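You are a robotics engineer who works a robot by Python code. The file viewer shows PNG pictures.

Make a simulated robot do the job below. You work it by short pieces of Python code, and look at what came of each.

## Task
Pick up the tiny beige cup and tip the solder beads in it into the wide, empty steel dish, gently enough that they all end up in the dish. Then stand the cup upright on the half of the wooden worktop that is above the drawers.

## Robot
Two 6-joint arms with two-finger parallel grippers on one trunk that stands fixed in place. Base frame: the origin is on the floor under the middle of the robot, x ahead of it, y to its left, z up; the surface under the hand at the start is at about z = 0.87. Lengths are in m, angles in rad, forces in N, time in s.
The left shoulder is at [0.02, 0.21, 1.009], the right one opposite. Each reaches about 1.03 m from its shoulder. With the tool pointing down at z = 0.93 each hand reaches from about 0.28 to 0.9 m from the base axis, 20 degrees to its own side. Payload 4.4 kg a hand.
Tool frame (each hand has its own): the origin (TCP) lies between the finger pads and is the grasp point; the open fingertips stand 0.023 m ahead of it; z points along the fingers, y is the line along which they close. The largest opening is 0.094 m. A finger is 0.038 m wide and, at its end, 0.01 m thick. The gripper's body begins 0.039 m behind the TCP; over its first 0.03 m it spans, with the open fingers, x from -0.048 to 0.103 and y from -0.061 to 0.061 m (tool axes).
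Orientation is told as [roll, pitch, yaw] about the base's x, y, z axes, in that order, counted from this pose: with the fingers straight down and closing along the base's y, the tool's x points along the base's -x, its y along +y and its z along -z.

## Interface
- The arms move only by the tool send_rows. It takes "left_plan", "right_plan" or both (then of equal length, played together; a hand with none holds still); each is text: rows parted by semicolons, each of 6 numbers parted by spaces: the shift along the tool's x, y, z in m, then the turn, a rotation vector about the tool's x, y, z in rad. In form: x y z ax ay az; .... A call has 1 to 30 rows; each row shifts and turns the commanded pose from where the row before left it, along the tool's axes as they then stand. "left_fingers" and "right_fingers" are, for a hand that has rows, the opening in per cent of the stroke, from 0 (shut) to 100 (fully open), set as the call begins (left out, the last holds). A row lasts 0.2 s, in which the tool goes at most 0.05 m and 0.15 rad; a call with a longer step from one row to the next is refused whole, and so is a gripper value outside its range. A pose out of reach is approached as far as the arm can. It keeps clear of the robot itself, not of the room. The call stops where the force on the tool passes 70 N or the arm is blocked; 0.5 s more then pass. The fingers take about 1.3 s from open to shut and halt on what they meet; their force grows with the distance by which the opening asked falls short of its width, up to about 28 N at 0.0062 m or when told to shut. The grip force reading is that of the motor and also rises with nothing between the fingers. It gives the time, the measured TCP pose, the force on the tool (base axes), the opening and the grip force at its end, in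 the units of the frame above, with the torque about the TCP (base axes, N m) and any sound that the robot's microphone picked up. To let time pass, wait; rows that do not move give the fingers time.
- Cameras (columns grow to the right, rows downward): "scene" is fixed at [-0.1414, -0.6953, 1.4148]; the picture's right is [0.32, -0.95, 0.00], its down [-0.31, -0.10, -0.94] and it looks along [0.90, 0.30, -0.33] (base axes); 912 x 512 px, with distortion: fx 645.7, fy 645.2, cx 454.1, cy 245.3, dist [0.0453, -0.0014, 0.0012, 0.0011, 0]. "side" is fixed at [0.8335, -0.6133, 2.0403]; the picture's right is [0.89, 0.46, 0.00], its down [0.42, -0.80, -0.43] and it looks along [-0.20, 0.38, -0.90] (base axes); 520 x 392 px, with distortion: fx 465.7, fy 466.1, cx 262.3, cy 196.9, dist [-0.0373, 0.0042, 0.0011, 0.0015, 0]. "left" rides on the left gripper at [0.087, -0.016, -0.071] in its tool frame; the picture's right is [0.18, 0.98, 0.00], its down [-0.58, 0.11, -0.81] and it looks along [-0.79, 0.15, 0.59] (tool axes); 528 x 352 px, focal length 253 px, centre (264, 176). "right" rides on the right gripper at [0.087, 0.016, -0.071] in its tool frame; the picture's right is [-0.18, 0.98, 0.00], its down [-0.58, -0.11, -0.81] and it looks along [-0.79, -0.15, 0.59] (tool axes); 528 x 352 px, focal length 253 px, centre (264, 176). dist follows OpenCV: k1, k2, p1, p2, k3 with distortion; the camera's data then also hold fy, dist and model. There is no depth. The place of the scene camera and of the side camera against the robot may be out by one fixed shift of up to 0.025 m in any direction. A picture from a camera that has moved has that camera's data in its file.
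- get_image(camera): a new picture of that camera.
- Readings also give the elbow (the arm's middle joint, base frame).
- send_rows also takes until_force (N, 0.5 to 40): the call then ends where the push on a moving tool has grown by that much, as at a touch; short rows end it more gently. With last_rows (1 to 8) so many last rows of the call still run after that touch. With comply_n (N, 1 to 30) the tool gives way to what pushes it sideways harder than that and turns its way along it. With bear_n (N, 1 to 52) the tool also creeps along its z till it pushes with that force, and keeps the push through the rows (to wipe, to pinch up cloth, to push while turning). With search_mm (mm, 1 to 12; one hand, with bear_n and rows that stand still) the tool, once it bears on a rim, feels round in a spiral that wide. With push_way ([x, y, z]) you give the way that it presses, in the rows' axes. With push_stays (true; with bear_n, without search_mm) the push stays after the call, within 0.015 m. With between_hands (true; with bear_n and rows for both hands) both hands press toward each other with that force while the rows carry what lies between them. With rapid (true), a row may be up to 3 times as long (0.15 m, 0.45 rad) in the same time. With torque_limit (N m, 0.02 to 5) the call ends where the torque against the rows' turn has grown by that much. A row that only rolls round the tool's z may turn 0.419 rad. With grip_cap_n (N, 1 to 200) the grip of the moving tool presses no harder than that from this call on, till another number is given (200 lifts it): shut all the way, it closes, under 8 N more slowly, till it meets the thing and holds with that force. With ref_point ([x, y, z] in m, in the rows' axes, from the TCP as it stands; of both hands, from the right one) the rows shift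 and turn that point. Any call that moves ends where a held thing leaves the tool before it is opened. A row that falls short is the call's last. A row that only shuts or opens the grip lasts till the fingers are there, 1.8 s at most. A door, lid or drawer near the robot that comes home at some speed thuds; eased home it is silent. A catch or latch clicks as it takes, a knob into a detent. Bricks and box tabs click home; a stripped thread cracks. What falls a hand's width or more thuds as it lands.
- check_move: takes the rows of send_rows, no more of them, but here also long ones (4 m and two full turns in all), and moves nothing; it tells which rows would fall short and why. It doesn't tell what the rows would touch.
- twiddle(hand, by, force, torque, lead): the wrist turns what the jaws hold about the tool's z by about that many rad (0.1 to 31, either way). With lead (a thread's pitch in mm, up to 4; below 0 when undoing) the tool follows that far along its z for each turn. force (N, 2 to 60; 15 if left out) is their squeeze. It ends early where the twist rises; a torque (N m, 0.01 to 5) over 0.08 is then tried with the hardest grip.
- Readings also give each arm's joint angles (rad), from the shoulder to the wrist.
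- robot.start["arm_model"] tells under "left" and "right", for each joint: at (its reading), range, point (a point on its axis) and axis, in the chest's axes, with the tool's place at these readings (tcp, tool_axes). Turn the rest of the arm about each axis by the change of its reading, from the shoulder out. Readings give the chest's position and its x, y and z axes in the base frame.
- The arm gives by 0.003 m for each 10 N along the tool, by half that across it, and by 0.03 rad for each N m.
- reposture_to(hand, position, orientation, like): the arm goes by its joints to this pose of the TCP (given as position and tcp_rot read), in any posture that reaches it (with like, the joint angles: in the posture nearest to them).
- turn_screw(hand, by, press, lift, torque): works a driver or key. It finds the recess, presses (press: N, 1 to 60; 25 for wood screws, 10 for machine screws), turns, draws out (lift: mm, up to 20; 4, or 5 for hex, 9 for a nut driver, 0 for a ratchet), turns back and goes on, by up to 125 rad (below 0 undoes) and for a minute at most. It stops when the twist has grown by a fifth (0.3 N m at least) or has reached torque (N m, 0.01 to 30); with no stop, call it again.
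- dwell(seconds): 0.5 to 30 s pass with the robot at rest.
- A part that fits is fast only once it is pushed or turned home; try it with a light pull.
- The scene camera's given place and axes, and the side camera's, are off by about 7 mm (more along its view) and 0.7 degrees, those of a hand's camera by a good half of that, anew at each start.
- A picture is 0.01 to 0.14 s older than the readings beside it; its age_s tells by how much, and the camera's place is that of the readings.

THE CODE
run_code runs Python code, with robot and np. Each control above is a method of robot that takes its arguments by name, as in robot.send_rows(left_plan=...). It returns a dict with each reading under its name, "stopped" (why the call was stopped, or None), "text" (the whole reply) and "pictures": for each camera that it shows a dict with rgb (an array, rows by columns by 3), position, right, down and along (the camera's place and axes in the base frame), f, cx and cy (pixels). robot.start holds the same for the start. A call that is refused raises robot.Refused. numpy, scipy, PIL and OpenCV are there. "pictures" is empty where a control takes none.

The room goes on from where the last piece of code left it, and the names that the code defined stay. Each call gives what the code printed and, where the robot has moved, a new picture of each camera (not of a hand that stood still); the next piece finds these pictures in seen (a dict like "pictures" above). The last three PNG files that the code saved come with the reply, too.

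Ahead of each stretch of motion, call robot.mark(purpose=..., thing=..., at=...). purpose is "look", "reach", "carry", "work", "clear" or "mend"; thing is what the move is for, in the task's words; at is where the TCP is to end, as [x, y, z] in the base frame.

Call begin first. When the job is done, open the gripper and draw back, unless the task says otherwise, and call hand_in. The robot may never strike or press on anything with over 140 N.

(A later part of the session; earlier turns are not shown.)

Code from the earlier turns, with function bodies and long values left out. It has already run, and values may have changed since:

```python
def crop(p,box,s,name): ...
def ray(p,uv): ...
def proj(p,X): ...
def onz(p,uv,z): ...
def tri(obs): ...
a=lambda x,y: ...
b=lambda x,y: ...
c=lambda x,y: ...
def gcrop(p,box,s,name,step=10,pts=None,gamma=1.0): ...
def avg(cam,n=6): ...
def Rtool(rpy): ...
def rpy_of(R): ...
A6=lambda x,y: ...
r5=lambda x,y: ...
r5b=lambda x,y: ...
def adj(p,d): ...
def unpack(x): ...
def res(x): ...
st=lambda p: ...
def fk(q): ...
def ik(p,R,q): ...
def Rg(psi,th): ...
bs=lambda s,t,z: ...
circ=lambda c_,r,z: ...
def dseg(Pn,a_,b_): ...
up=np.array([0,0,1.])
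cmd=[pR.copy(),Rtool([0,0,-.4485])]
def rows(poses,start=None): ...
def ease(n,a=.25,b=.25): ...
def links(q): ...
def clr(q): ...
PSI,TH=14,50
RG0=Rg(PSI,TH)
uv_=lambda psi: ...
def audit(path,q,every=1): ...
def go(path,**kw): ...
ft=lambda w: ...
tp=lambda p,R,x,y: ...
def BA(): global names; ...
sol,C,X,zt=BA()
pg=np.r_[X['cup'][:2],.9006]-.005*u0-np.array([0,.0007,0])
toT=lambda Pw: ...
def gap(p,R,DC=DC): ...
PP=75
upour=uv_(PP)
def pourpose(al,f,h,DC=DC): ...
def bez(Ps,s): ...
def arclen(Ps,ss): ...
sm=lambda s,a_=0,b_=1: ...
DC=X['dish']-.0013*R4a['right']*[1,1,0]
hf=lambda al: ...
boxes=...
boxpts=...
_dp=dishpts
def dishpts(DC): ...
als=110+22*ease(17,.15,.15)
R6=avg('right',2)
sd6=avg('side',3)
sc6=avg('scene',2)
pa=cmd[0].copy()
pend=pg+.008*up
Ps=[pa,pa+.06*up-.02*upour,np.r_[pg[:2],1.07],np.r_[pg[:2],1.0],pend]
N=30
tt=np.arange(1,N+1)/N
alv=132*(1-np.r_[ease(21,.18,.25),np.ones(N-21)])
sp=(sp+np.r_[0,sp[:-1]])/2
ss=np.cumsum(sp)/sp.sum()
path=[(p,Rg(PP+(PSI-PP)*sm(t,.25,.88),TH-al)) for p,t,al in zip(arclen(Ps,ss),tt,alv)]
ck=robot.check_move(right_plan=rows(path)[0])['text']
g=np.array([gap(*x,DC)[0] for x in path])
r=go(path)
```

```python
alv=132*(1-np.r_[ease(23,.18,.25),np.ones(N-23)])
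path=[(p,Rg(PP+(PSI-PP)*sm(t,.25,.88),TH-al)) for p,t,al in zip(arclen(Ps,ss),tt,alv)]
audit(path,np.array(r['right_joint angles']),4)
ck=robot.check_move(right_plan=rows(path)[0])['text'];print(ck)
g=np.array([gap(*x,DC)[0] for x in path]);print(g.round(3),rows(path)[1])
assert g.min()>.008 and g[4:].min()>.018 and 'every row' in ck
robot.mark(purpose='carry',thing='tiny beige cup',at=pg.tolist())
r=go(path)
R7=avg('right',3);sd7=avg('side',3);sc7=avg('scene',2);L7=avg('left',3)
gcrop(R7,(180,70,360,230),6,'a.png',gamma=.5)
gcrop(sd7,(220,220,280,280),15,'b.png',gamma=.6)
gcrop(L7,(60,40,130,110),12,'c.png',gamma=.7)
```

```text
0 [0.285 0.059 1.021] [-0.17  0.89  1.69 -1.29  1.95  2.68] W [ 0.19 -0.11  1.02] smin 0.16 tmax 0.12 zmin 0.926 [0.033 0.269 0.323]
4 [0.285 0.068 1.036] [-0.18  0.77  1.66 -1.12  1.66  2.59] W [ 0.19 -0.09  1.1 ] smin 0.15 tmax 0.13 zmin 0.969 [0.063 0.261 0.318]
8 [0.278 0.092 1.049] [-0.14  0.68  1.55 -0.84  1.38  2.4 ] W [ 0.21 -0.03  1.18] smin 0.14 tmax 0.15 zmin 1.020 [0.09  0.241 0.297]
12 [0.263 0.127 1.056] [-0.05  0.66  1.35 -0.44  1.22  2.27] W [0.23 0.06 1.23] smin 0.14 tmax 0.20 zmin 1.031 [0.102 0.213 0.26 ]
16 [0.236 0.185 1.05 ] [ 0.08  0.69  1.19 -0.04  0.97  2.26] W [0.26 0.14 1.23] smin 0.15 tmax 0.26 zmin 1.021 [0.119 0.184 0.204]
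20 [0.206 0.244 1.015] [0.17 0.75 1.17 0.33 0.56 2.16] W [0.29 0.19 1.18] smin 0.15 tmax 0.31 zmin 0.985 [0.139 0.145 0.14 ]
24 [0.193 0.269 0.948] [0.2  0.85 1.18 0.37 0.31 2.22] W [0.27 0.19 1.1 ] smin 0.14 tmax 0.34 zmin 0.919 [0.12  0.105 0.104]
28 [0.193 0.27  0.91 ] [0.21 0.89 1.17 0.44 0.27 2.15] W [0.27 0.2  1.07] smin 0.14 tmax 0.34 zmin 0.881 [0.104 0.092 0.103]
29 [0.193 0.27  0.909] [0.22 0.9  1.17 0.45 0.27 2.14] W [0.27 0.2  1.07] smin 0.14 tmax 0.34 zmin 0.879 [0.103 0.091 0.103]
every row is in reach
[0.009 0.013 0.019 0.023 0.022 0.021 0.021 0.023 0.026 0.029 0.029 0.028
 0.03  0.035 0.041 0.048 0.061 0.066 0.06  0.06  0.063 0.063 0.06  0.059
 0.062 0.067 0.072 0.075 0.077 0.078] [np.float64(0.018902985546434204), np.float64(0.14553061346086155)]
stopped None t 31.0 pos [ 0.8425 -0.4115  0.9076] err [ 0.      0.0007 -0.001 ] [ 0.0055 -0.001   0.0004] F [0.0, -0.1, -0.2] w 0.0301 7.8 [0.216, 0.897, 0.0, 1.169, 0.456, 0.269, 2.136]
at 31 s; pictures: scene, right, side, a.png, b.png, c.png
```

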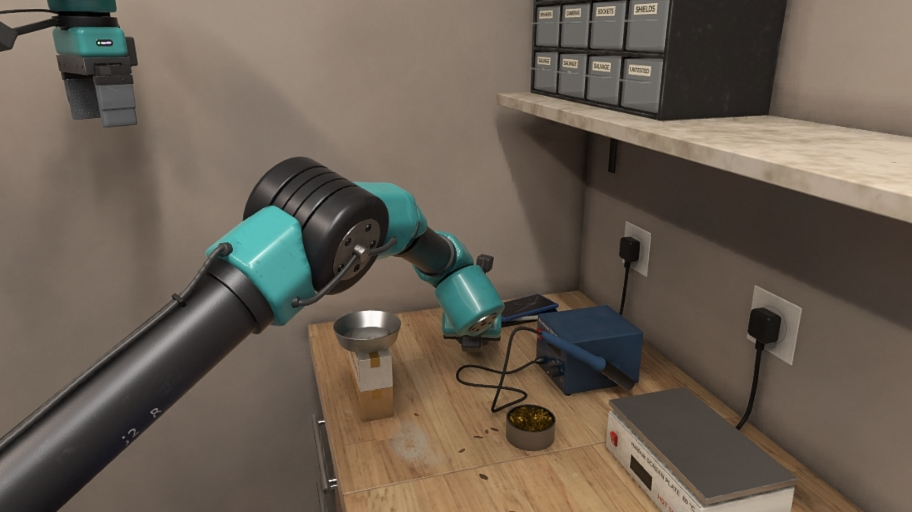

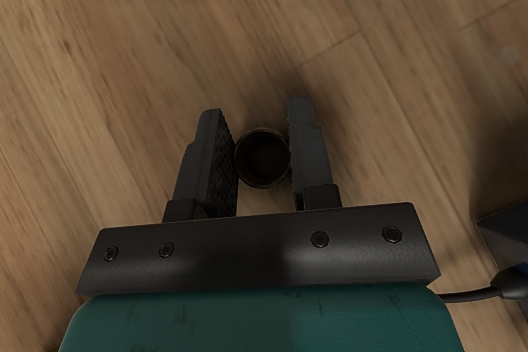

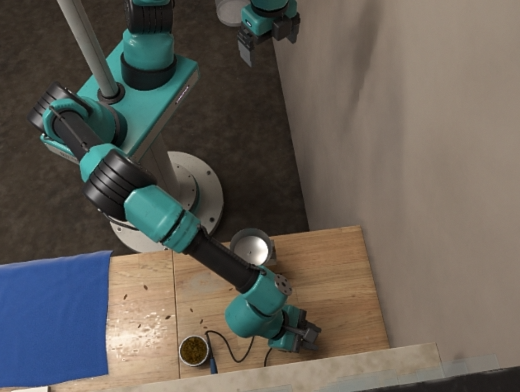

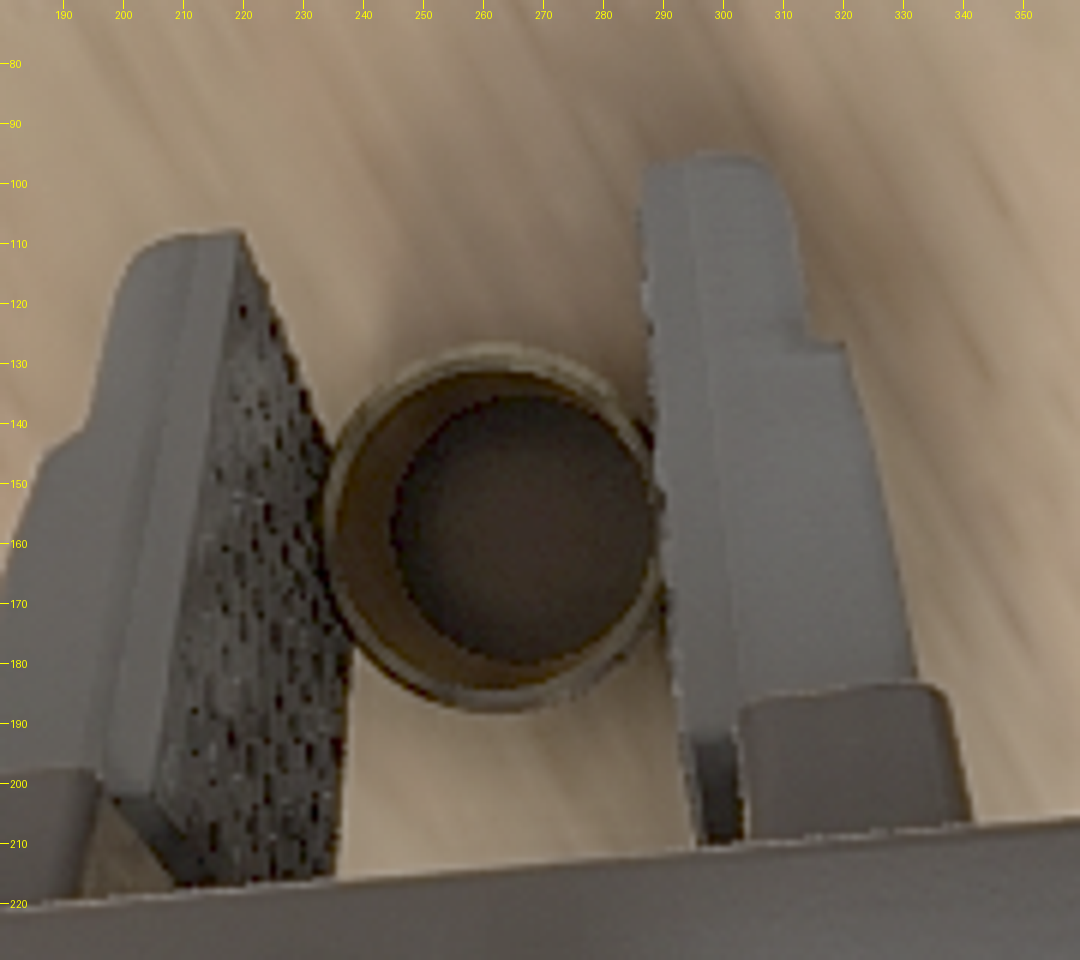

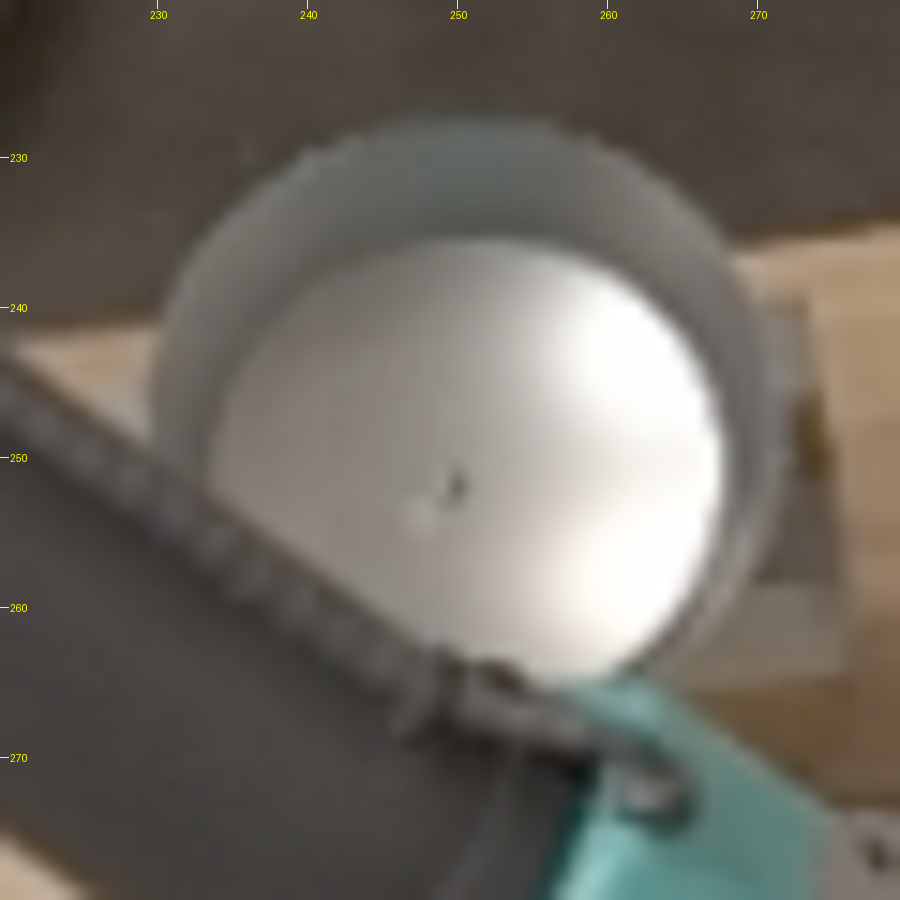

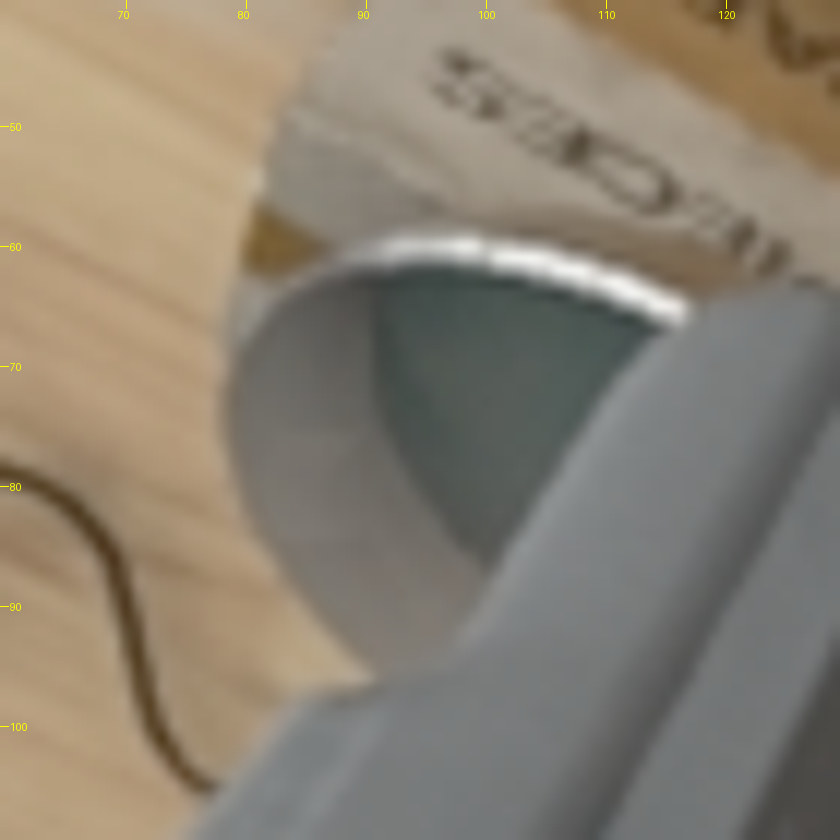

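```python
robot.mark(purpose='carry',thing='tiny beige cup',at=pg.tolist())
r=go([(pg+h*up,RG0) for h in(.0052,.0026,.0008,-.0004)],until_force=4)
print([l for l in r['text'].split('\n') if not l.startswith(('left','chest'))])
```

```text
stopped None t 32.0 pos [ 0.8425 -0.4123  0.9009] err [ 0.     -0.0001  0.0007] [ 0.0055 -0.001   0.0004] F [0.0, -0.2, 3.4] w 0.0301 9.2 [0.222, 0.906, 0.0, 1.166, 0.478, 0.265, 2.112]
['t: 32.0', 'right_position: [0.8425, -0.4123, 0.9009]', 'right_tcp_rot: [-0.008, 0.875, -2.903]', 'right_contact_force: [0.0, -0.2, 3.4]', 'right_torque: [-0.01, 0.02, 0.02]', 'right_width: 0.0301', 'right_grip_force: 9.2', 'right_joint angles: [0.222, 0.906, 0.0, 1.166, 0.478, 0.265, 2.112]', 'right_elbow: [0.4044, -0.3764, 1.2188]', "right joints allow a turn about the tool's z of: [0.873, -5.061]"]
at 32 s; pictures: scene, right, side
```

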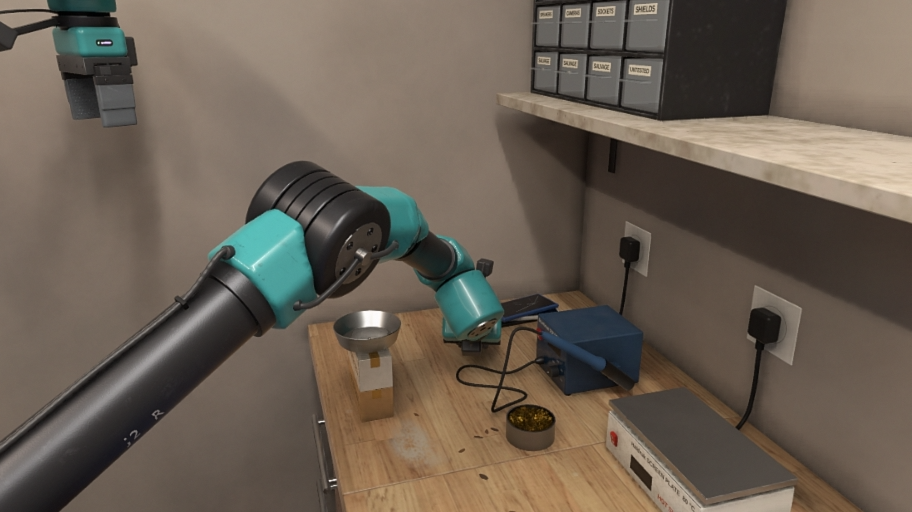

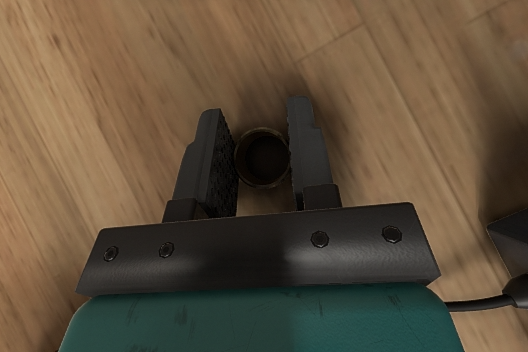

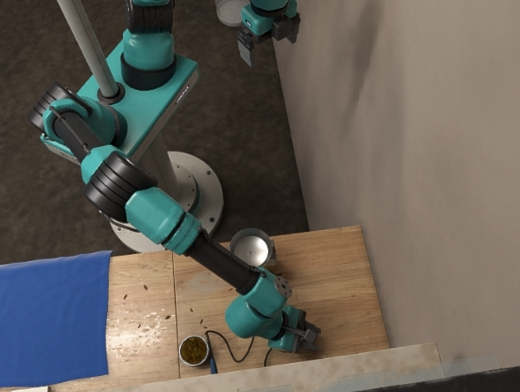

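```python
pa=cmd[0].copy();pend=np.array([.615,-.32,1.13])
ss=ease(14,.35,.35)
path=[(p,RG0) for p in arclen([pa,pa+.16*up,np.r_[(.6*pa+.4*pend)[:2],1.12],pend],ss)]
audit(path,np.array(r['right_joint angles']),2)
g=np.array([gap(*x,DC)[0] for x in path]);print(g.round(3),rows(path)[1])
ck=robot.check_move(right_plan=rows(path)[0])['text'];print(ck)
assert g.min()>.04 and 'every row' in ck and rows(path)[1][0]<.05
robot.mark(purpose='clear',thing='tiny beige cup',at=pend.tolist())
r=go([tuple(cmd)],right_fingers=62)
assert r['right_width']>.05
r=go(path,right_fingers=100)
R8=avg('right',3);sd8=avg('side',3);sc8=avg('scene',2)
uvd=proj(adj(R8,sol.x[18:24]),DC)[0].astype(int)
gcrop(R8,(uvd[0]-65,uvd[1]-65,uvd[0]+65,uvd[1]+65),7,'a.png',gamma=.8)
gcrop(sd8,(215,215,335,365),6,'b.png',gamma=.7)
gcrop(sc8,(290,270,610,512),4,'c.png',gamma=.8,pts=proj(C['sc'],circ(X['dish'],.05,X['dish'][2])[::3]))
```

```text
0 [0.193 0.27  0.906] [0.22 0.9  1.17 0.46 0.26 2.13] W [0.27 0.2  1.07] smin 0.14 tmax 0.34 zmin 0.877 [0.102 0.091 0.103]
2 [0.194 0.267 0.949] [0.19 0.84 1.2  0.35 0.29 2.25] W [0.27 0.19 1.1 ] smin 0.14 tmax 0.34 zmin 0.919 [0.117 0.106 0.106]
4 [0.205 0.251 1.014] [0.15 0.73 1.28 0.22 0.31 2.41] W [0.28 0.16 1.16] smin 0.15 tmax 0.32 zmin 0.985 [0.133 0.145 0.139]
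6 [0.229 0.213 1.071] [0.11 0.58 1.44 0.11 0.28 2.54] W [0.31 0.12 1.22] smin 0.17 tmax 0.28 zmin 1.042 [0.135 0.177 0.199]
8 [0.264 0.16  1.107] [ 0.06  0.43  1.66 -0.02  0.22  2.71] W [0.35 0.06 1.24] smin 0.21 tmax 0.23 zmin 1.078 [0.141 0.201 0.262]
10 [0.3   0.105 1.125] [ 0.01  0.29  1.92 -0.35  0.11  3.06] W [ 0.4  -0.01  1.24] smin 0.24 tmax 0.17 zmin 1.095 [0.156 0.232 0.317]
12 [0.323 0.069 1.13 ] [ 0.02  0.2   2.09 -0.79  0.03  3.49] W [ 0.44 -0.04  1.23] smin 0.27 tmax 0.14 zmin 1.100 [0.161 0.256 0.348]
13 [0.326 0.064 1.13 ] [ 0.02  0.19  2.11 -0.79  0.03  3.5 ] W [ 0.45 -0.05  1.23] smin 0.27 tmax 0.13 zmin 1.101 [0.162 0.259 0.353]
[0.079 0.071 0.059 0.052 0.058 0.063 0.07  0.086 0.089 0.092 0.099 0.103
 0.105 0.105] [np.float64(0.03644022929450545), 0]
right hand would fall short: row 13 (row 13: joint 6 at its end (1 is at the shoulder); short by 0.018 m and 0.017 rad; no clear posture reaches the last pose from here; it does with the tool turned by [0.157, 0.035, 0.192] rad about the base axes)
Traceback (most recent call last):
  File "code25", line 8, in <module>
    assert g.min()>.04 and 'every row' in ck and rows(path)[1][0]<.05
           ^^^^^^^^^^^^^^^^^^^^^^^^^^^^^^^^^^^^^^^^^^^^^^^^^^^^^^^^^^
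AssertionError
at 32 s; pictures: scene, side
```

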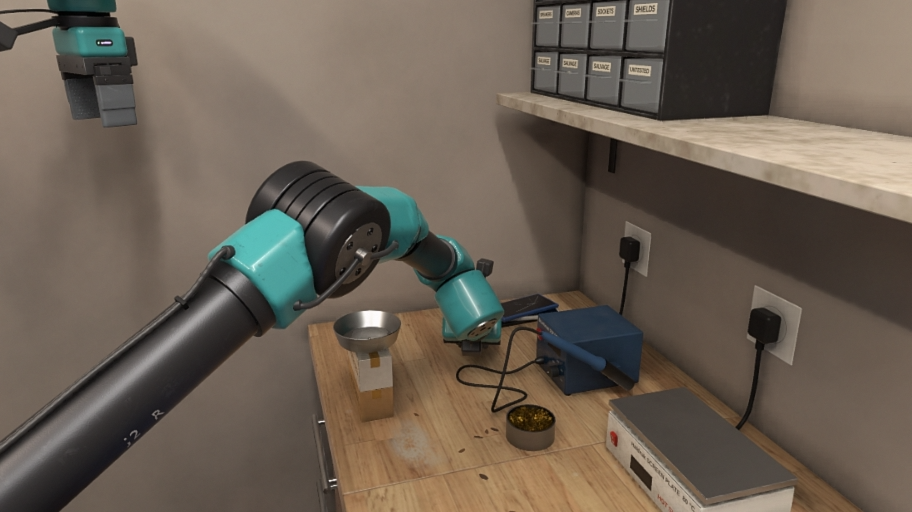

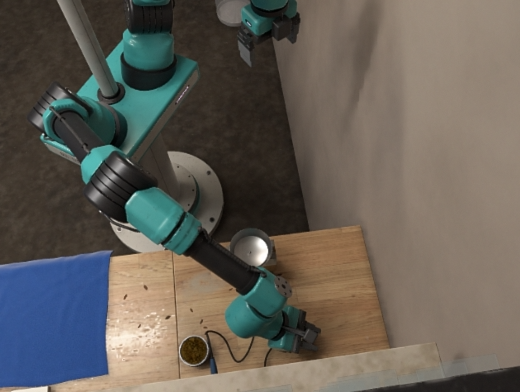

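```python
pend=np.array([.635,-.33,1.13])
path=[(p,Rg(PSI+(50-PSI)*sm(s,.15,1),TH)) for p,s in zip(arclen([pa,pa+.16*up,np.r_[(.6*pa+.4*pend)[:2],1.12],pend],ss),ss)]
audit(path,np.array(r['right_joint angles']),2)
g=np.array([gap(*x,DC)[0] for x in path]);print(g.round(3),rows(path)[1])
ck=robot.check_move(right_plan=rows(path)[0])['text'];print(ck)
assert g.min()>.04 and 'every row' in ck and rows(path)[1][0]<.05 and rows(path)[1][1]<.15
robot.mark(purpose='clear',thing='tiny beige cup',at=pend.tolist())
r=go([tuple(cmd)],right_fingers=62)
assert r['right_width']>.05
r=go(path,right_fingers=100)
R8=avg('right',3);sd8=avg('side',3);sc8=avg('scene',2)
uvd=proj(adj(R8,sol.x[18:24]),DC)[0].astype(int)
gcrop(R8,(uvd[0]-65,uvd[1]-65,uvd[0]+65,uvd[1]+65),7,'a.png',gamma=.8)
gcrop(sd8,(215,215,335,365),6,'b.png',gamma=.7)
gcrop(sc8,(290,270,610,512),4,'c.png',gamma=.8,pts=proj(C['sc'],circ(X['dish'],.05,X['dish'][2])[::3]))
```

```text
0 [0.193 0.27  0.906] [0.22 0.9  1.17 0.46 0.26 2.13] W [0.27 0.2  1.07] smin 0.14 tmax 0.34 zmin 0.876 [0.102 0.091 0.103]
2 [0.194 0.268 0.946] [0.19 0.84 1.2  0.36 0.28 2.25] W [0.27 0.19 1.1 ] smin 0.14 tmax 0.34 zmin 0.917 [0.117 0.105 0.105]
4 [0.203 0.254 1.01 ] [0.17 0.75 1.22 0.32 0.37 2.27] W [0.29 0.18 1.16] smin 0.15 tmax 0.32 zmin 0.980 [0.136 0.139 0.133]
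6 [0.224 0.222 1.067] [0.16 0.64 1.25 0.42 0.56 2.08] W [0.31 0.18 1.23] smin 0.18 tmax 0.29 zmin 1.038 [0.143 0.168 0.185]
8 [0.256 0.174 1.106] [0.16 0.53 1.33 0.51 0.73 1.89] W [0.35 0.16 1.27] smin 0.21 tmax 0.24 zmin 1.076 [0.148 0.189 0.241]
10 [0.29  0.122 1.124] [0.15 0.42 1.47 0.56 0.81 1.75] W [0.38 0.13 1.29] smin 0.24 tmax 0.20 zmin 1.095 [0.155 0.211 0.289]
12 [0.312 0.088 1.13 ] [0.14 0.35 1.58 0.58 0.8  1.71] W [0.4 0.1 1.3] smin 0.26 tmax 0.17 zmin 1.100 [0.16  0.23  0.318]
13 [0.315 0.084 1.13 ] [0.13 0.34 1.6  0.58 0.79 1.71] W [0.41 0.1  1.3 ] smin 0.26 tmax 0.17 zmin 1.101 [0.161 0.233 0.322]
[0.079 0.072 0.06  0.053 0.061 0.067 0.073 0.086 0.092 0.093 0.099 0.102
 0.105 0.105] [np.float64(0.034699191228950904), np.float64(0.1053357755569852)]
every row is in reach
stopped None t 32.9 pos [ 0.8413 -0.4123  0.8993] err [-0.0012 -0.0001 -0.0009] [ 0.0055 -0.001   0.0004] F [0.8, 0.4, 0.2] w 0.0578 0.1 [0.223, 0.908, 0.0, 1.164, 0.483, 0.265, 2.105]
stopped None t 35.9 pos [ 0.6352 -0.3274  1.1318] err [0.0002 0.0026 0.0018] [-0.0025  0.0012  0.0002] F [1.1, 0.2, -0.1] w 0.0939 0.1 [0.129, 0.337, 0.0, 1.599, 0.581, 0.789, 1.712]
at 36 s; pictures: scene, right, side, a.png, b.png, c.png
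```

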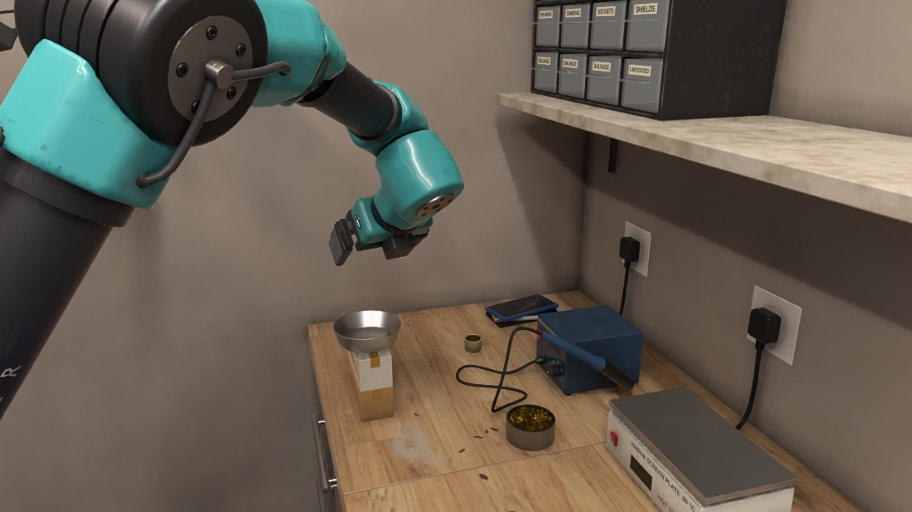

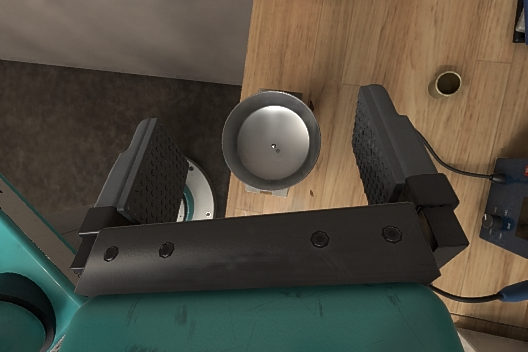

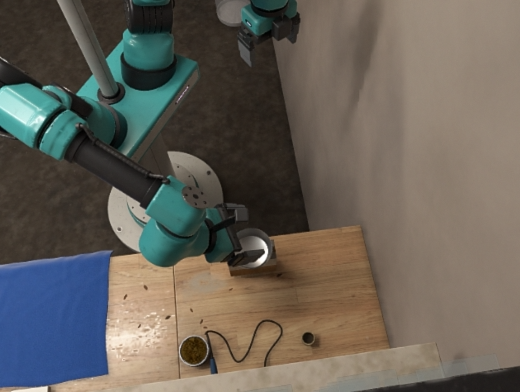

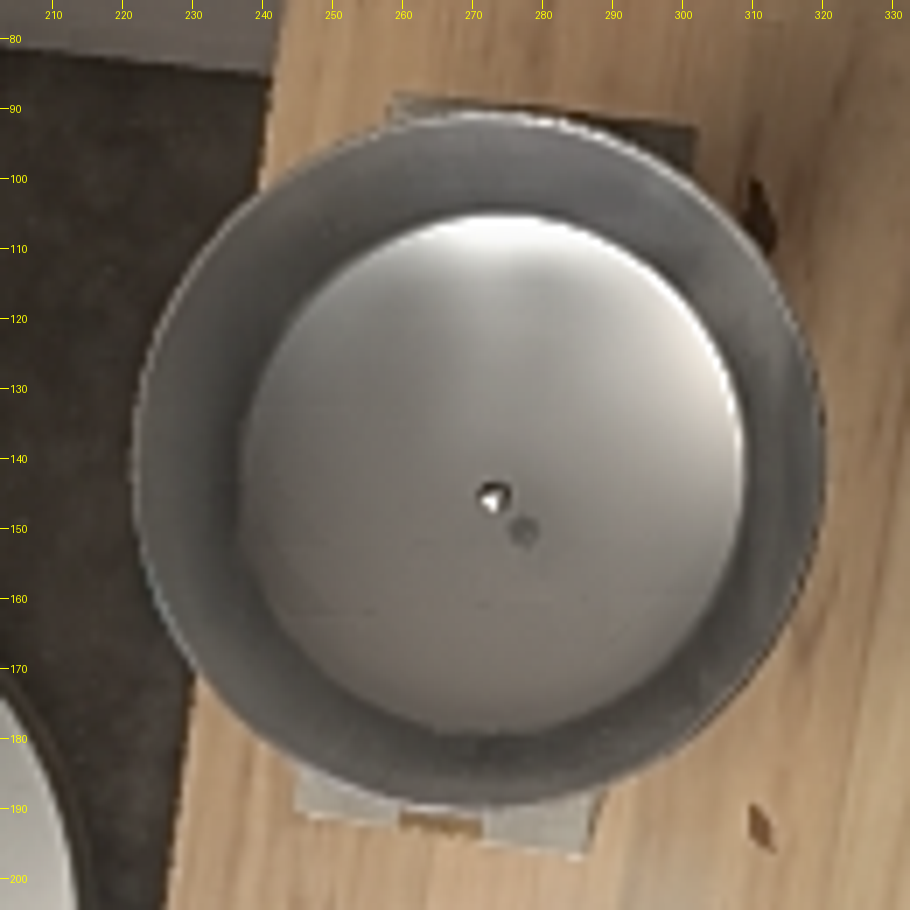

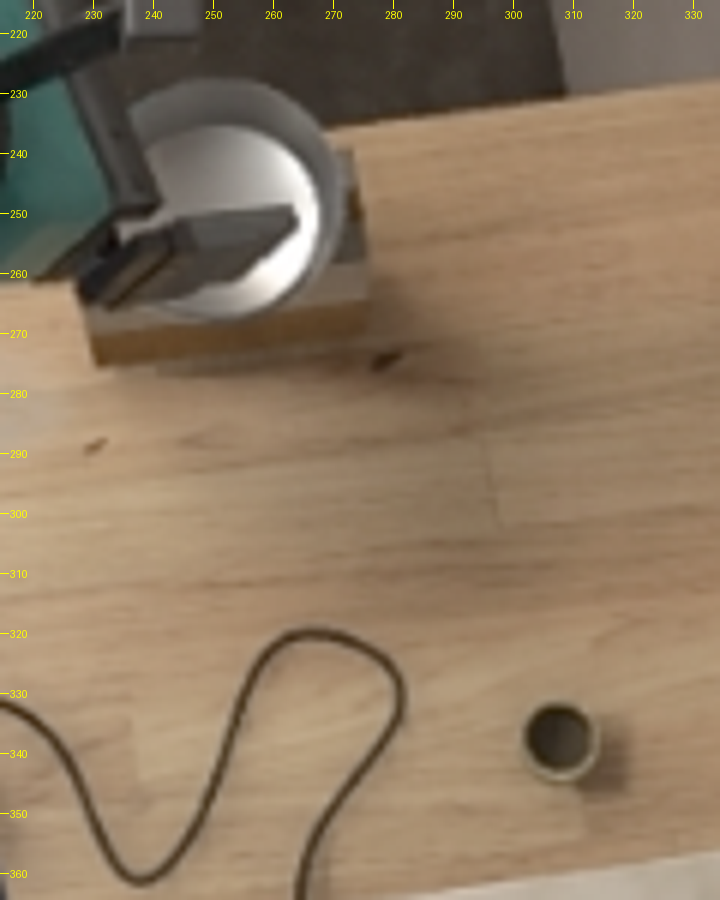

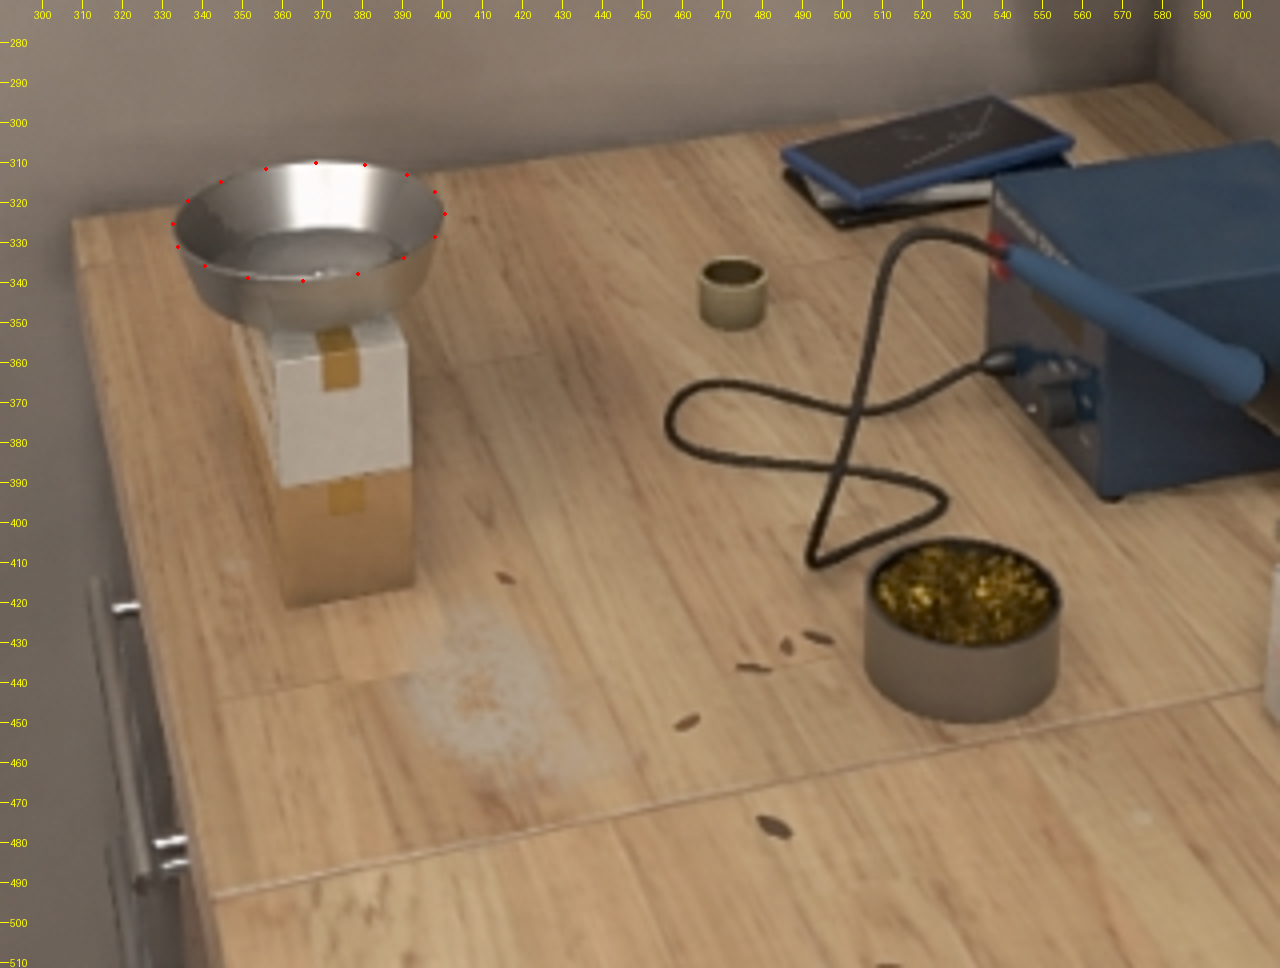

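Request:
hand_in()

```text
Handed in.
```

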